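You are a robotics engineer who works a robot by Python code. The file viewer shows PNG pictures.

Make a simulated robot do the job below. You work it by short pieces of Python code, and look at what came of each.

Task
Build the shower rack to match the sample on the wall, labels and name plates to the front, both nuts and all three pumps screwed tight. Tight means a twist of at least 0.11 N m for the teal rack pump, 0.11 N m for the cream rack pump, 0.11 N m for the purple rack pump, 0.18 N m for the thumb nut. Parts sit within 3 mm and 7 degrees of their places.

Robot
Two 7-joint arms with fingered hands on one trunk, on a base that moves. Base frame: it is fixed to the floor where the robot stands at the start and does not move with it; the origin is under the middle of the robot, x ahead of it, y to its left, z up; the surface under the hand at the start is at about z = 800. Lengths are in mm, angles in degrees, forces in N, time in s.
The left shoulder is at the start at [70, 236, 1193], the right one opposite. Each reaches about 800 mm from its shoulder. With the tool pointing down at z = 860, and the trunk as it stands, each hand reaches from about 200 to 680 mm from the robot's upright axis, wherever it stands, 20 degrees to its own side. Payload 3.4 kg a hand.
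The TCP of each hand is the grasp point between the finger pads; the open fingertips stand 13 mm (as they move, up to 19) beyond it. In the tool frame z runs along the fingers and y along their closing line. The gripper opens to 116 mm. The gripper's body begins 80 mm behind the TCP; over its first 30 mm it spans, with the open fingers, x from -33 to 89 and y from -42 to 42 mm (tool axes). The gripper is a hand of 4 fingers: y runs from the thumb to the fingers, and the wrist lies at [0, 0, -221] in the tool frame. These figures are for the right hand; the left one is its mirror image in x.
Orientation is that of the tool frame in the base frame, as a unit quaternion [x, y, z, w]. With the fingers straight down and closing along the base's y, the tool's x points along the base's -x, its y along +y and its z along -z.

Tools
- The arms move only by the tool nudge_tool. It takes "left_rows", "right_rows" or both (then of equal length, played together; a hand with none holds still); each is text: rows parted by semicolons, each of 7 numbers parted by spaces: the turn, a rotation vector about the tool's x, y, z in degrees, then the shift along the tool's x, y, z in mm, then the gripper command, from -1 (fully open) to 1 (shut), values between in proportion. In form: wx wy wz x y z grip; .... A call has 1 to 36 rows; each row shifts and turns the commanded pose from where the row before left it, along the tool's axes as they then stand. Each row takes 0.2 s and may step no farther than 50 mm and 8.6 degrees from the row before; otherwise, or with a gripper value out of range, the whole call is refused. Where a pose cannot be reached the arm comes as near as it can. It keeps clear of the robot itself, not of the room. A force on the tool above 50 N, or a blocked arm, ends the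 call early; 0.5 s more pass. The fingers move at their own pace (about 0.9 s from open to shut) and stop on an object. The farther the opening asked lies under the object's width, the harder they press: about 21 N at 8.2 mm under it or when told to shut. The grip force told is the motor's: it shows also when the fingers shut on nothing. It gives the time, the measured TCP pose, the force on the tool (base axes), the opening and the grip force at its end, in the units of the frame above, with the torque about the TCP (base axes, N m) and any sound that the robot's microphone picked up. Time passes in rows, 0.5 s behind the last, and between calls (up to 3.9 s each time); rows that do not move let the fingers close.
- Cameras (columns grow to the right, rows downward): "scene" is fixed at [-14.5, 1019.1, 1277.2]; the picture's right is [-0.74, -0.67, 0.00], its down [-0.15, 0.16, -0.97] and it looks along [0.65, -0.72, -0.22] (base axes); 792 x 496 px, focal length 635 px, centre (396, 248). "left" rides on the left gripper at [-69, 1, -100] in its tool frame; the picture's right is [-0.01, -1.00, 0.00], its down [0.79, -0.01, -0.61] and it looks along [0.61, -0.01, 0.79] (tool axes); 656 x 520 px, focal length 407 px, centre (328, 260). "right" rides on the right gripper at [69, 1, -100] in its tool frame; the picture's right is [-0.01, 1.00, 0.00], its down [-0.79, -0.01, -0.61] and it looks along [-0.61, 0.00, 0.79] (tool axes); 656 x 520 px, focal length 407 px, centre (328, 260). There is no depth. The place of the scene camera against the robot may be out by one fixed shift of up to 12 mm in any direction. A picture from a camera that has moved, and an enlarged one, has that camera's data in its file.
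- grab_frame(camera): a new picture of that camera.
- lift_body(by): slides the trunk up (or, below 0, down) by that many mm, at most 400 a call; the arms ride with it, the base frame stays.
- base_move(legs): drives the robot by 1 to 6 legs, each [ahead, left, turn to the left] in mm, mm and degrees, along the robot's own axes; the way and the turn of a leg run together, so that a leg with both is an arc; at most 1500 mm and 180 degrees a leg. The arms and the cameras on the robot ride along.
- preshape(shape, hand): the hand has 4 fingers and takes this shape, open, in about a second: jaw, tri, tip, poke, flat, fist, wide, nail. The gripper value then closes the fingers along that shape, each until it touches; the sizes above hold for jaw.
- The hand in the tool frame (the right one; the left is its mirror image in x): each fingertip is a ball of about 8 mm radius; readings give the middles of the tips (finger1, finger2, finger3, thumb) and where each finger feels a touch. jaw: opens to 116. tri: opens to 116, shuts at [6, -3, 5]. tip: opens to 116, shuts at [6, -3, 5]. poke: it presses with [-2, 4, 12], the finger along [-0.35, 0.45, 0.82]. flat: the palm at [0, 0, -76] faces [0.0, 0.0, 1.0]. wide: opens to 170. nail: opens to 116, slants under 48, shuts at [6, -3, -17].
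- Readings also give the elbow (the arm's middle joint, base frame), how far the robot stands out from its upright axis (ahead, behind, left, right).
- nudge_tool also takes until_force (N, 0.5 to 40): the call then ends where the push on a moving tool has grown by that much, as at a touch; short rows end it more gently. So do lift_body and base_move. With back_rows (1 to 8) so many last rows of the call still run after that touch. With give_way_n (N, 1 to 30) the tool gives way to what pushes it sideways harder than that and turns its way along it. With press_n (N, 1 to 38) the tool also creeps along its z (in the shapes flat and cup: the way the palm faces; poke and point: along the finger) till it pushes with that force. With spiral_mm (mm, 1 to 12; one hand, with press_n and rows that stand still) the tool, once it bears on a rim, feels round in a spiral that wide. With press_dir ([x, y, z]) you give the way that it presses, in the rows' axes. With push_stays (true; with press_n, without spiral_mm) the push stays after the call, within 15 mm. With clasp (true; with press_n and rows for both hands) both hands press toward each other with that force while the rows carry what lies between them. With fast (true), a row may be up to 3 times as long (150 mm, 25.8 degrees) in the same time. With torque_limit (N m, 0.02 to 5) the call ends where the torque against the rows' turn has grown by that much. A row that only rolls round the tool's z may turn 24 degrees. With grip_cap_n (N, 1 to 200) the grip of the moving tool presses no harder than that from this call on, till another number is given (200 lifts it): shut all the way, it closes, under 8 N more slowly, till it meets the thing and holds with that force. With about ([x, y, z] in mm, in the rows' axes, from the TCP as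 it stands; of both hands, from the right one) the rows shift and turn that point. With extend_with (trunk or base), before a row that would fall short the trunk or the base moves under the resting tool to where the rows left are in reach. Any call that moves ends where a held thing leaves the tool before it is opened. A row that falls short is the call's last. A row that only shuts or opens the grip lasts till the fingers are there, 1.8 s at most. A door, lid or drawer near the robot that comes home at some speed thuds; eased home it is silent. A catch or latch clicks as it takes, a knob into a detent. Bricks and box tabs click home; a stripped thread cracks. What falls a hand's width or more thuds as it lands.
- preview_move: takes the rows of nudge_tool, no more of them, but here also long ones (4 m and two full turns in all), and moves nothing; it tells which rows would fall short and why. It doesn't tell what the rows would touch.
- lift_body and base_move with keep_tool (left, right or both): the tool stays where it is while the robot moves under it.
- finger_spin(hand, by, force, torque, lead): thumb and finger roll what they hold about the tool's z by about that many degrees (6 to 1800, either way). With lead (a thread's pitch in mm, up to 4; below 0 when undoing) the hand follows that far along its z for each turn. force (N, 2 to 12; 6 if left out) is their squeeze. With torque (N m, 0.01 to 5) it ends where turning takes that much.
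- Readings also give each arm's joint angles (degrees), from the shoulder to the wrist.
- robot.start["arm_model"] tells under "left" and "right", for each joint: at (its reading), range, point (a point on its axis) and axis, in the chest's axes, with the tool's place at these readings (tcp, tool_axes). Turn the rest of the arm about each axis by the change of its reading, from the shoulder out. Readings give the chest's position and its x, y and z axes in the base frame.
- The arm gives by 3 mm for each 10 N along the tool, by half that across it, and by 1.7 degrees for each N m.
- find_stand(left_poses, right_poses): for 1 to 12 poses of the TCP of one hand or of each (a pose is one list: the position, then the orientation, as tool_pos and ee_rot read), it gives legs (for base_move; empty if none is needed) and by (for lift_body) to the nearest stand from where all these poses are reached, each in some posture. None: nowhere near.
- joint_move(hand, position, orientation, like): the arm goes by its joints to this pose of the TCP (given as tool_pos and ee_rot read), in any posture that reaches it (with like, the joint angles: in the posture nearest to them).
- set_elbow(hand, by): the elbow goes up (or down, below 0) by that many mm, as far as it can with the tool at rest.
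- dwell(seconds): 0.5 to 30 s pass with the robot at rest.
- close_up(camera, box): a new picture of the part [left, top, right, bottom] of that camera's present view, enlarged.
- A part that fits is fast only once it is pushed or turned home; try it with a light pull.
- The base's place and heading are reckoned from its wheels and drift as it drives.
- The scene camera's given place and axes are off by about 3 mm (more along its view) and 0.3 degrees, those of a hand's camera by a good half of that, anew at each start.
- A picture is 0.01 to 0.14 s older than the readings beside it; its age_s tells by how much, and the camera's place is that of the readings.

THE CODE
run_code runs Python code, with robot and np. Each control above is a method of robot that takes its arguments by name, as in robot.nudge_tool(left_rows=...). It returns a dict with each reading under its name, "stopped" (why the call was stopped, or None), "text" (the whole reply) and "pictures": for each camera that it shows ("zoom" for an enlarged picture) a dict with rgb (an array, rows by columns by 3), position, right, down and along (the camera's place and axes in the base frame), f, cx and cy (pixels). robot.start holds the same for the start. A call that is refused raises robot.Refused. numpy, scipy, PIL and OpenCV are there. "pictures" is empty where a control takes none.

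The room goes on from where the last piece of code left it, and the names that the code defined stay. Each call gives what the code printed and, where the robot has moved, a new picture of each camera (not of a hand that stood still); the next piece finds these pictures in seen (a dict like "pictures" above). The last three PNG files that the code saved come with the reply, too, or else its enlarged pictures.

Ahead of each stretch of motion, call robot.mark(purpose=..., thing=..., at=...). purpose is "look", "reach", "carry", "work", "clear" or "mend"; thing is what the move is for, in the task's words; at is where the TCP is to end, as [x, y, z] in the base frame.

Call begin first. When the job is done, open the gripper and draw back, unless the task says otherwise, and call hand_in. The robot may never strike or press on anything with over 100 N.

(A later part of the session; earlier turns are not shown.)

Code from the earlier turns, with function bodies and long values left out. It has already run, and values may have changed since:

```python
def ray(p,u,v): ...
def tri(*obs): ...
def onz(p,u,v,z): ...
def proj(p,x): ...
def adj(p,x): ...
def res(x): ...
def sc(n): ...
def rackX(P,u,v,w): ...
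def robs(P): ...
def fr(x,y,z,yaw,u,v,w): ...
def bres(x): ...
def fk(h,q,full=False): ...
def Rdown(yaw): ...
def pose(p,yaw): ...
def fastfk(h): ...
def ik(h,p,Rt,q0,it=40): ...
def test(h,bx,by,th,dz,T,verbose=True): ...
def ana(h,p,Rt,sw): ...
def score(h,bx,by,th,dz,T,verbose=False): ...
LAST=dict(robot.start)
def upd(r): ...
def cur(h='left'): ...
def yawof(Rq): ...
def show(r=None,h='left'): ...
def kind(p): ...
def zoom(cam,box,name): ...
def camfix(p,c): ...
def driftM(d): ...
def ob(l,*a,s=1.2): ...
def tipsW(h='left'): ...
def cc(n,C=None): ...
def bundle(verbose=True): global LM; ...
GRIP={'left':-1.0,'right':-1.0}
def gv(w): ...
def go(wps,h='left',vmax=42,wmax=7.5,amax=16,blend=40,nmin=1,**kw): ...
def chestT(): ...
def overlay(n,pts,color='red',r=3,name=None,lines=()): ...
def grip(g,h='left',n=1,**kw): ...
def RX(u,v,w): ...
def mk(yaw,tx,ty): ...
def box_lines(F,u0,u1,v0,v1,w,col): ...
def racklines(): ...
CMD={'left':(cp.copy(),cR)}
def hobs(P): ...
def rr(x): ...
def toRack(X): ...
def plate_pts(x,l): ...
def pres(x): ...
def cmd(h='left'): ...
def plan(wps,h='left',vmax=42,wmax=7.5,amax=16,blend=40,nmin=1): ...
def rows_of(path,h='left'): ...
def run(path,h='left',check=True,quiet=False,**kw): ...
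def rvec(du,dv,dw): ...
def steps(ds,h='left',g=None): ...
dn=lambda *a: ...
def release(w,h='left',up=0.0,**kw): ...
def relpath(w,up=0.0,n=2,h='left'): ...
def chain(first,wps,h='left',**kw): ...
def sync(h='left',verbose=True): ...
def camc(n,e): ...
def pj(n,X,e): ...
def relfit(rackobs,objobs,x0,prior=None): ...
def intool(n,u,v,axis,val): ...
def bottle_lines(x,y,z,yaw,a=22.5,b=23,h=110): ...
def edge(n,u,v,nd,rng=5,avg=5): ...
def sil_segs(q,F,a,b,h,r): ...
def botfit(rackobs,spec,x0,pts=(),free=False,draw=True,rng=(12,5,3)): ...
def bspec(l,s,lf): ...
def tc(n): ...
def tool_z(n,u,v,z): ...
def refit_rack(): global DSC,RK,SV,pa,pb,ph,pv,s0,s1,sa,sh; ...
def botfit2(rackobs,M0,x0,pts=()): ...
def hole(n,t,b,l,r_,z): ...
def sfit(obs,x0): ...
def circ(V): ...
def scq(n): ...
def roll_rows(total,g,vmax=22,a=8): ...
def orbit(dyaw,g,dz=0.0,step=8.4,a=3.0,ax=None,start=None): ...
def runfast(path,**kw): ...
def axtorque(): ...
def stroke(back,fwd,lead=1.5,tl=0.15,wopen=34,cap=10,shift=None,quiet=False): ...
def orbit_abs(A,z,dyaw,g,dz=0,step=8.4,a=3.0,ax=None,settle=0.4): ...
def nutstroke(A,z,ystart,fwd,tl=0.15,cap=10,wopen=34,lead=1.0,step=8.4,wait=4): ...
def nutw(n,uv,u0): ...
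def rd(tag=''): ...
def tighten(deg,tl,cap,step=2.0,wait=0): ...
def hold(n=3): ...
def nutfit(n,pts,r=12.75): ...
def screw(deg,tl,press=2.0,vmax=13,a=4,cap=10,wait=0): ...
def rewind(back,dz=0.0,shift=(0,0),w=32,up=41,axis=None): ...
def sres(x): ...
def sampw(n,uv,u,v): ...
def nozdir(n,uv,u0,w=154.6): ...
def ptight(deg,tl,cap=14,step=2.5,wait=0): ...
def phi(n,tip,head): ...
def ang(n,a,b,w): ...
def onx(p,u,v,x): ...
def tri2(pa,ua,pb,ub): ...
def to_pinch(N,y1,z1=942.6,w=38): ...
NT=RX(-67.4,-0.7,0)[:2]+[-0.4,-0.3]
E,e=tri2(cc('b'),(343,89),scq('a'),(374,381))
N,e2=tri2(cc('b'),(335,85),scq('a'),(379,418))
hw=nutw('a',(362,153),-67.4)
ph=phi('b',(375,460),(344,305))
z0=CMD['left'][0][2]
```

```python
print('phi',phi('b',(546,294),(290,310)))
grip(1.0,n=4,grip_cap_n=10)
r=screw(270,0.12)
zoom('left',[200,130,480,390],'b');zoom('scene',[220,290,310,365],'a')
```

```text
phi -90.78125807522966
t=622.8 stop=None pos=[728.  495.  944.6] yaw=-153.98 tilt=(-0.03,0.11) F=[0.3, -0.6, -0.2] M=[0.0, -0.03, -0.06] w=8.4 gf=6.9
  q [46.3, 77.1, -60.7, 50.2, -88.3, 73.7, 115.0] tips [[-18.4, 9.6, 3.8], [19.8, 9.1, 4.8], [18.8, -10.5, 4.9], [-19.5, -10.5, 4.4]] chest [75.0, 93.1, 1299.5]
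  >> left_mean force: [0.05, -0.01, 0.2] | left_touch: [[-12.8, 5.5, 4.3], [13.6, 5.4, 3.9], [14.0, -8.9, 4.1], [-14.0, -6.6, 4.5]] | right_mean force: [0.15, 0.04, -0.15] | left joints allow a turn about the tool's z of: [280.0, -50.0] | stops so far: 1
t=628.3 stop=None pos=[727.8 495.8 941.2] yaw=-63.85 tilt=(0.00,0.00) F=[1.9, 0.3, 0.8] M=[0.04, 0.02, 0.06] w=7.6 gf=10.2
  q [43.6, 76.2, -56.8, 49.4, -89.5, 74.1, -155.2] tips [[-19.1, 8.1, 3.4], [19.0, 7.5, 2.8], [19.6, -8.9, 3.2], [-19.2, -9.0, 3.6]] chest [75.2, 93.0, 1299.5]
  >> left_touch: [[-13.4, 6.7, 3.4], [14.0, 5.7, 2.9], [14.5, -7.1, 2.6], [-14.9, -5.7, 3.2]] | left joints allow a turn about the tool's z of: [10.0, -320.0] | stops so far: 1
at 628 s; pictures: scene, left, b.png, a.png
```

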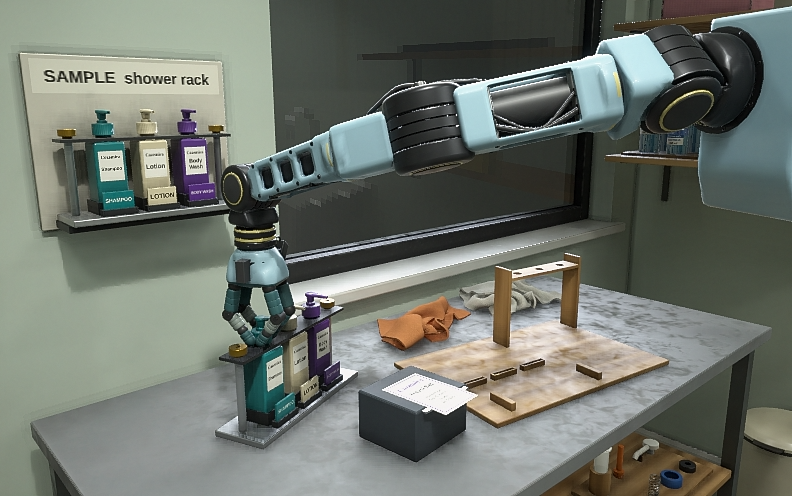

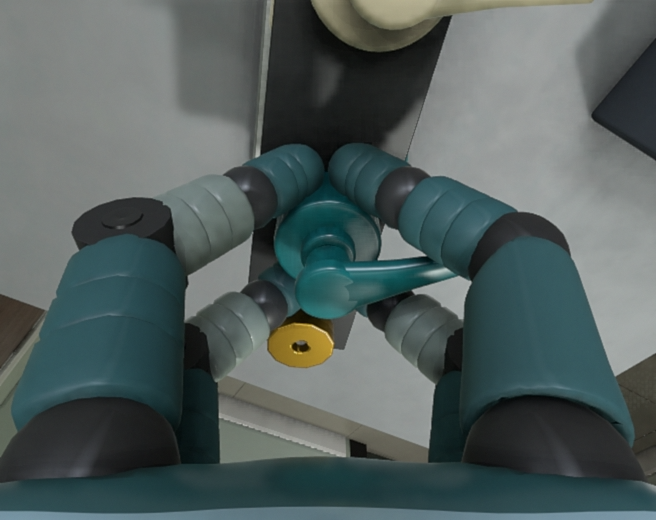

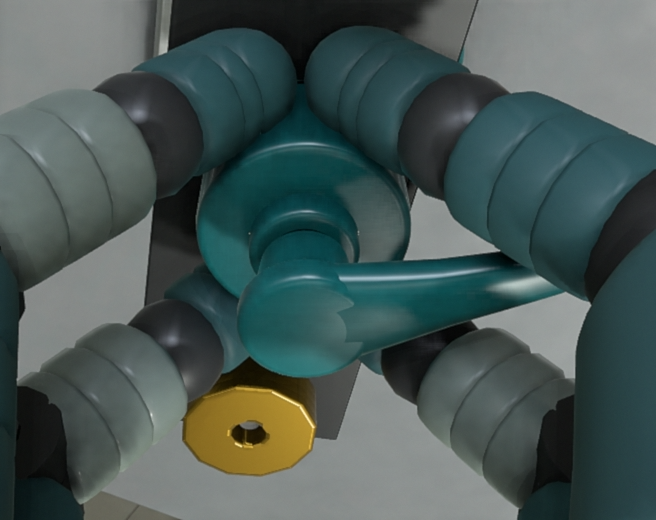

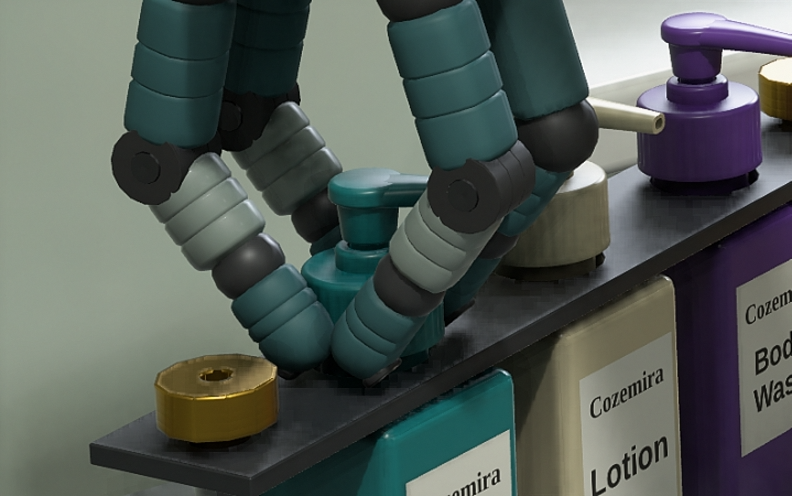

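```python
ph=phi('b',(560,268),(300,315));print('phi',ph,'world',yawof(cur()[1])+180-ph,'head',nutw('a',(365,178),-67.4))
path,t1=to_pinch(NT+[0.2,0],34.5,w=37)
robot.mark(purpose='work',thing='teal rack pump',at=t1.round(1).tolist())
run(path)
zoom('left',[200,100,440,360],'b');zoom('scene',[220,290,310,365],'a')
```

```text
phi -99.62530766830386 world 215.77239749088136 head [-66.9  -0.6 158.4]
sync [727.8 495.3 940.6] -64.08 [0.1, 0.05] was [727.8 495.3 940.6] -64.08 meas [727.8 495.8 941.2] 20
t=633.4 stop=None pos=[713.3 484.9 944. ] yaw=34.30 tilt=(-0.40,-0.24) F=[-0.1, 0.3, -0.2] M=[-0.01, 0.0, 0.0] w=35.3 gf=0.1
  q [39.1, 81.1, -56.4, 58.7, -86.9, 72.2, -52.3] tips [[-19.5, 26.2, 5.3], [19.1, 25.5, 5.1], [19.3, -25.7, 4.7], [-19.1, -25.2, 4.9]] chest [74.8, 93.1, 1299.5]
  >> left joints allow a turn about the tool's z of: [120.0, -220.0] | stops so far: 1
  cmd [712.5 484.8 942.6] 34.5
at 633 s; pictures: scene, left, b.png, a.png
```

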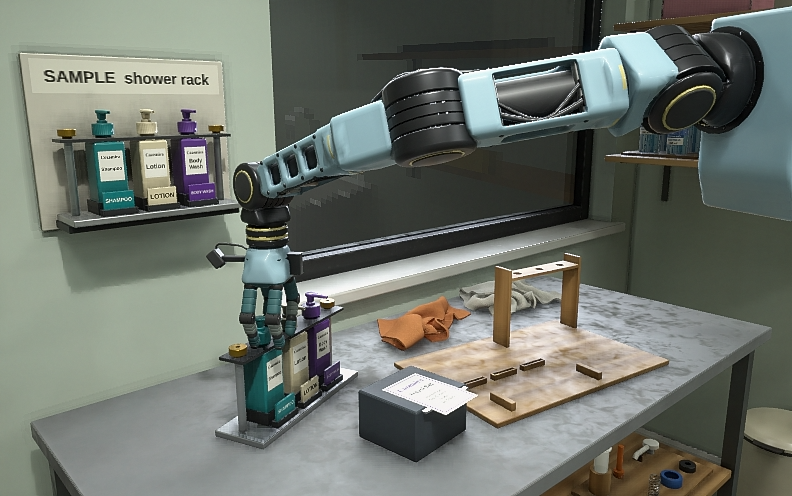

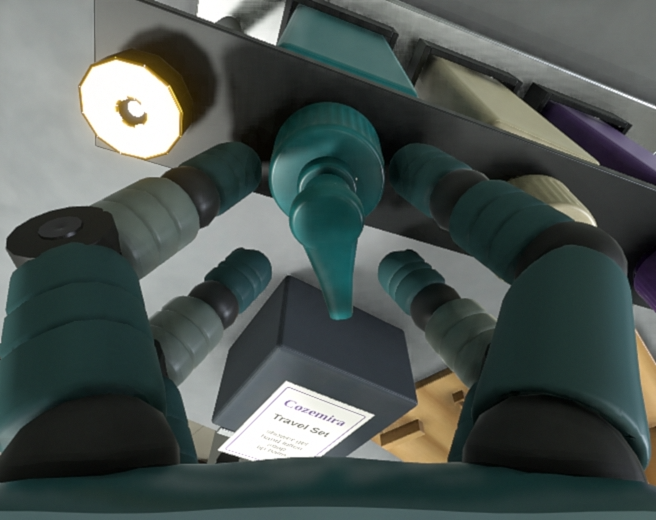

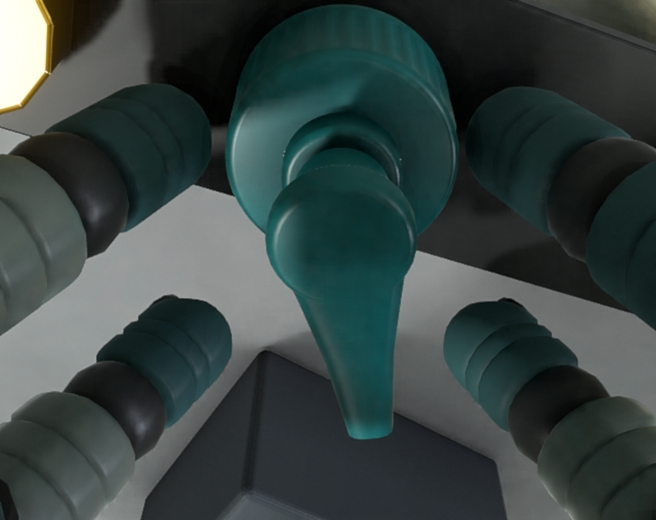

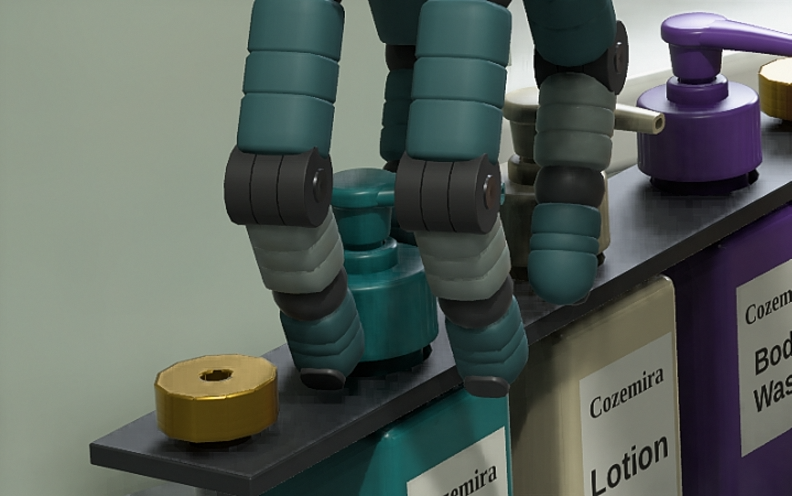

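```python
ph=phi('b',(370,431),(341,236));print('phi',ph,'world',yawof(cur()[1])+180-ph,'axis',tool_z('b',342,156,-4.5))
AX=np.array([-19.8,0,0])
robot.mark(purpose='work',thing='teal rack pump',at=[708.5,494.5,943])
grip(1.0,n=3,grip_cap_n=20);rd('gripped')
tighten(33,0.22,20,step=2.4);hold(2)
zoom('left',[200,100,440,360],'b');zoom('scene',[220,290,310,365],'a')
```

```text
phi -7.2696663781089335 world 221.56764863320677 axis [-20.8  -0.6  -4.5]
t=634.9 stop=None pos=[713.3 484.7 944. ] yaw=34.30 tilt=(-0.40,-0.24) F=[-0.8, -0.1, 0.4] M=[0.01, 0.02, -0.01] w=17.5 gf=7.7
  q [39.1, 81.2, -56.4, 58.8, -86.9, 72.2, -52.2] tips [[-18.8, 22.2, 5.2], [18.7, 6.9, 5.6], [19.3, -8.1, 5.9], [-18.8, -23.2, 4.4]] chest [74.8, 93.0, 1299.5]
  >> left_mean force: [-0.12, 0.35, -0.06] | left_touch: [-, -, -, [-19.3, -14.9, 6.1]] | right_mean force: [0.14, 0.02, 0.05] | left joints allow a turn about the tool's z of: [120.0, -220.0] | stops so far: 1
gripped t=634.9 z=944.0 yaw=34.3 F=[-0.1  0.3 -0.1] Mz=-0.01 axis torque=-0.017 gf=7.7 tips=[[-18.8, 22.2, 5.2], [18.7, 6.9, 5.6], [19.3, -8.1, 5.9], [-18.8, -23.2, 4.4]] stop=None
 t=641.2 z=943.2 yaw=1.9 F=[-0.2  0.2 -0.2] Mz=0.21 axis torque=0.205 gf=20.1 tips=[[-19.3, 19.7, 3.9], [19.5, 5.1, 3.1], [19.2, -4.6, 3.3], [-19.0, -20.3, 4.2]] stop=None
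 t=641.7 z=943.2 yaw=1.9 F=[-0.1  0.7 -0.2] Mz=0.23 axis torque=0.217 gf=19.5 tips=[[-19.3, 19.7, 3.9], [19.5, 5.1, 3.1], [19.2, -4.6, 3.3], [-19.0, -20.3, 4.2]] stop=None
 t=642.2 z=943.2 yaw=1.9 F=[0.2 0.5 0. ] Mz=0.2 axis torque=0.190 gf=19.8 tips=[[-19.3, 19.7, 3.9], [19.5, 5.1, 3.1], [19.2, -4.6, 3.3], [-19.0, -20.3, 4.2]] stop=None
mean 0.20355294575078653
at 642 s; pictures: scene, left, b.png, a.png
```

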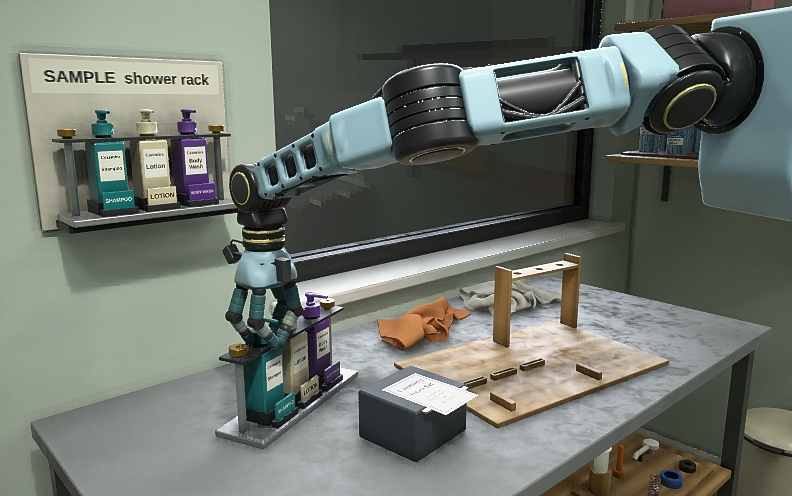

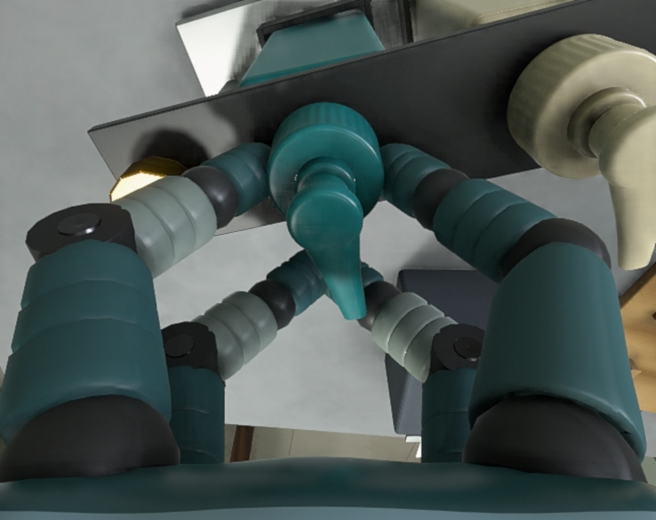

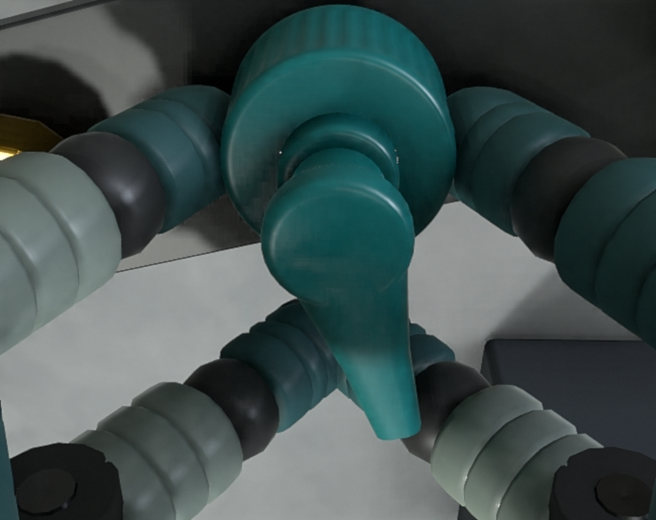

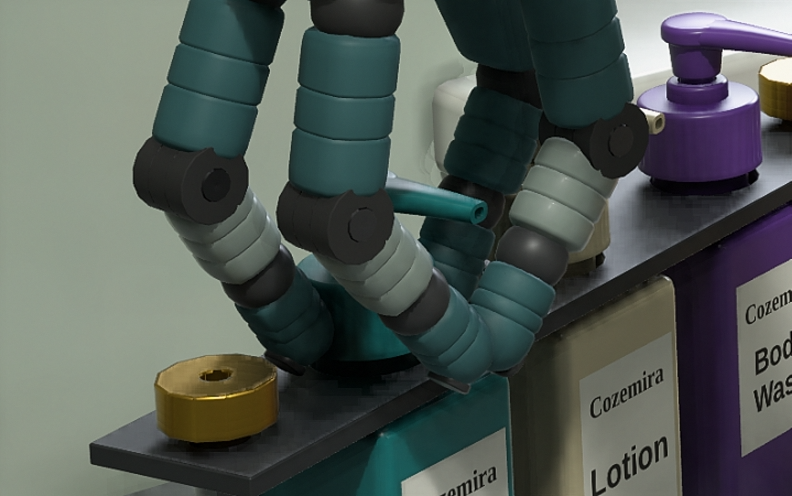

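```python
ph=phi('b',(398,431),(338,236));print('phi',ph,'world',yawof(cur()[1])+180-ph)
CMD['left']=sync();p,Rq=CMD['left'];g=gv(35);y0=yawof(Rq)
END=np.array([560,450,1090.])
robot.mark(purpose='clear',thing='teal rack pump',at=END.tolist())
pre=[(p,Rq,g),(p+[0,0,1],Rq,g),(p+[0,0,7],Rq,g),(p+[0,0,22],Rq,g),(p+[0,0,46],Rq,g)]
CMD0=CMD['left'];CMD['left']=pre[-1][:2];GRIP['left']=g
path=pre+plan([(np.r_[p[:2],1050],y0,gv(50)),(END,y0,-1.0)],'left',40,7.5,24,40,1)
CMD['left']=CMD0;GRIP['left']=1.0
run(path)
zoom('scene',[205,280,375,455],'a');zoom('scene',[40,90,250,240],'s');zoom('scene',[220,285,345,370],'c')
```

```text
phi -14.271304458112454 world 196.219058839051
sync [709.  495.5 942.9] 1.47 [0.02, -0.01] was [709.  496.  942.9] 1.5 meas [708.4 494.9 943.2] 20
t=646.0 stop=None pos=[ 558.8  449.7 1090. ] yaw=1.49 tilt=(0.23,0.00) F=[-0.4, -0.7, 0.0] M=[-0.01, 0.02, 0.02] w=115.9 gf=0.0
  q [49.3, 126.1, -65.8, 114.8, -73.1, 71.3, -68.9] tips [[-18.5, 65.8, 5.2], [18.6, 67.1, 4.9], [18.9, -67.3, 5.3], [-18.9, -66.0, 5.0]] chest [73.5, 92.7, 1299.5]
  >> left joints allow a turn about the tool's z of: [100.0, -260.0] | stops so far: 1
  cmd [ 560.  450. 1090.] 1.47
at 646 s; pictures: scene, left, a.png, s.png, c.png
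```

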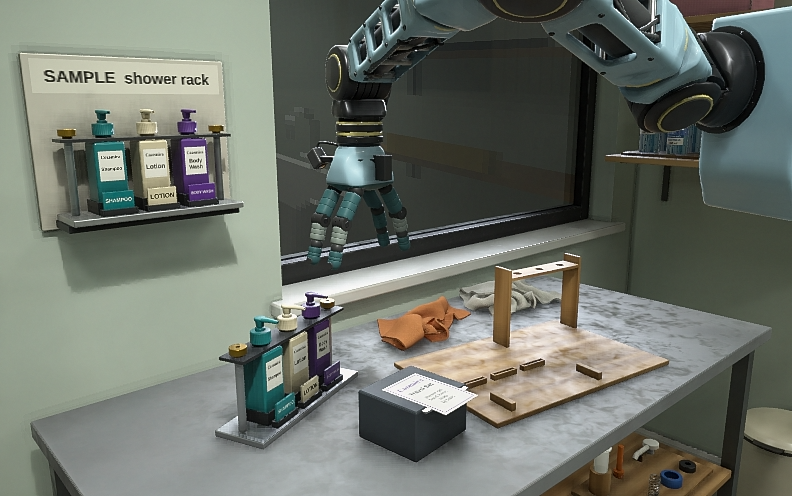

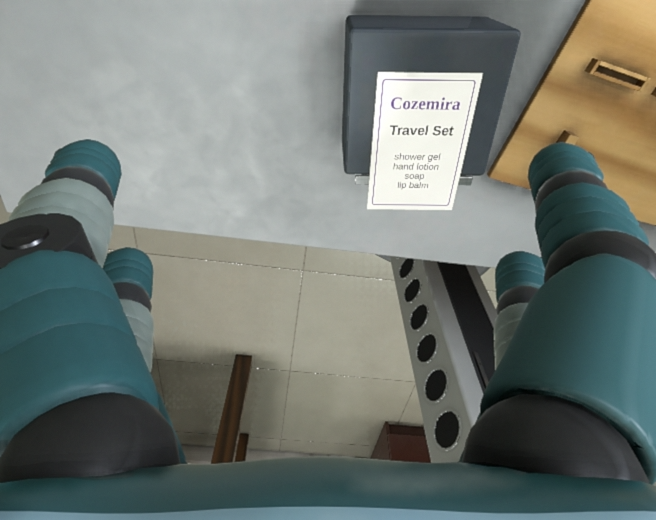

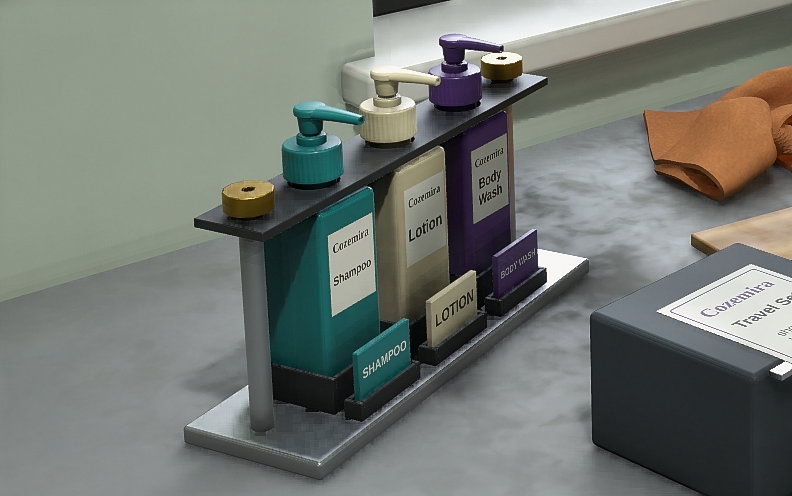

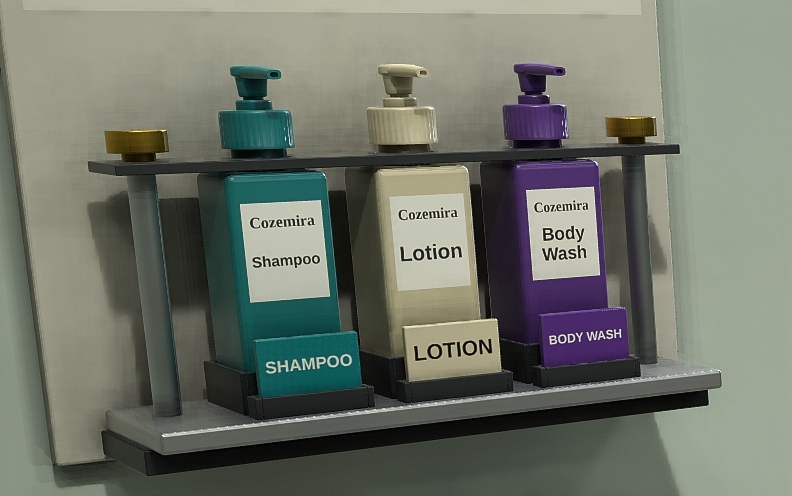

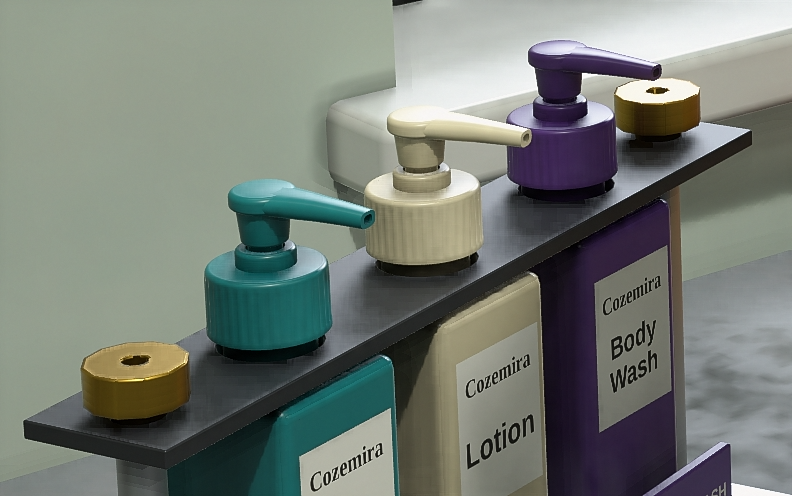

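```python
for nm,u0,hd,tp in [('teal',-67.4,(262,189),(368,218)),('cream',0.2,(417,114),(526,138)),('purple',68.5,(556,47),(657,71))]:
    print(nm,'head top',nutw('c',hd,u0).round(1),'nozzle',np.round(nozdir('c',tp,u0),1))
print('left nut',toRack(onz(scq('c'),136,361,940)).round(1),'right nut',toRack(onz(scq('c'),657,90,940)).round(1))
print('bar corners',[toRack(onz(scq('c'),*uv,927)).round(1) for uv in [(24,421),(166,450),(751,128)]])
print('base corners',[toRack(onz(scq('a'),*uv,810)).round(1) for uv in [(185,427),(321,463),(589,258)]])
zoom('scene',[255,355,350,430],'d')
```

```text
teal head top [-67.6   0.3 157.8] nozzle [197.2  31.8]
cream head top [ -0.1   0.5 157.9] nozzle [202.3  32.2]
purple head top [ 68.1   0.7 158. ] nozzle [199.   31.9]
left nut [-119.5    0.1  130. ] right nut [121.2   0.6 130. ]
bar corners [array([-136.3,   21.4,  117. ]), array([-135.8,  -21.3,  117. ]), array([135.8, -23.1, 117. ])]
base corners [array([-137.3,   36.3,   -0. ]), array([-136.4,  -49.3,   -0. ]), array([138. , -49.3,  -0. ])]
at 646 s; pictures: d.png
```

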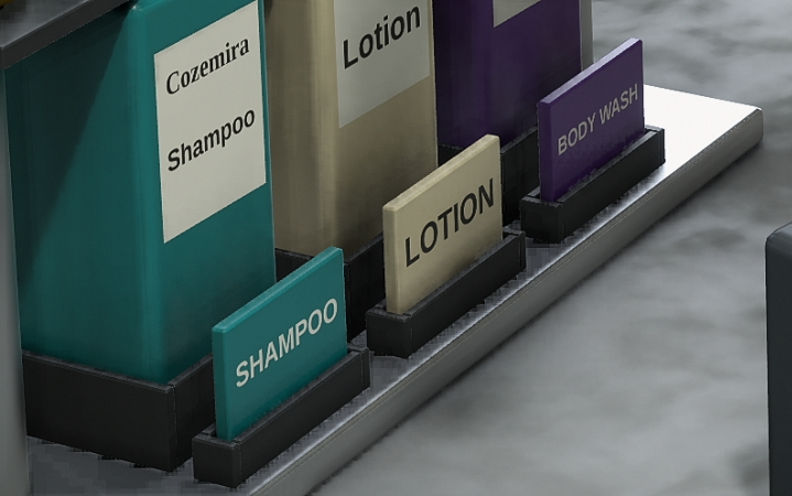

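Request:
hand_in()

```text
Handed in.
```

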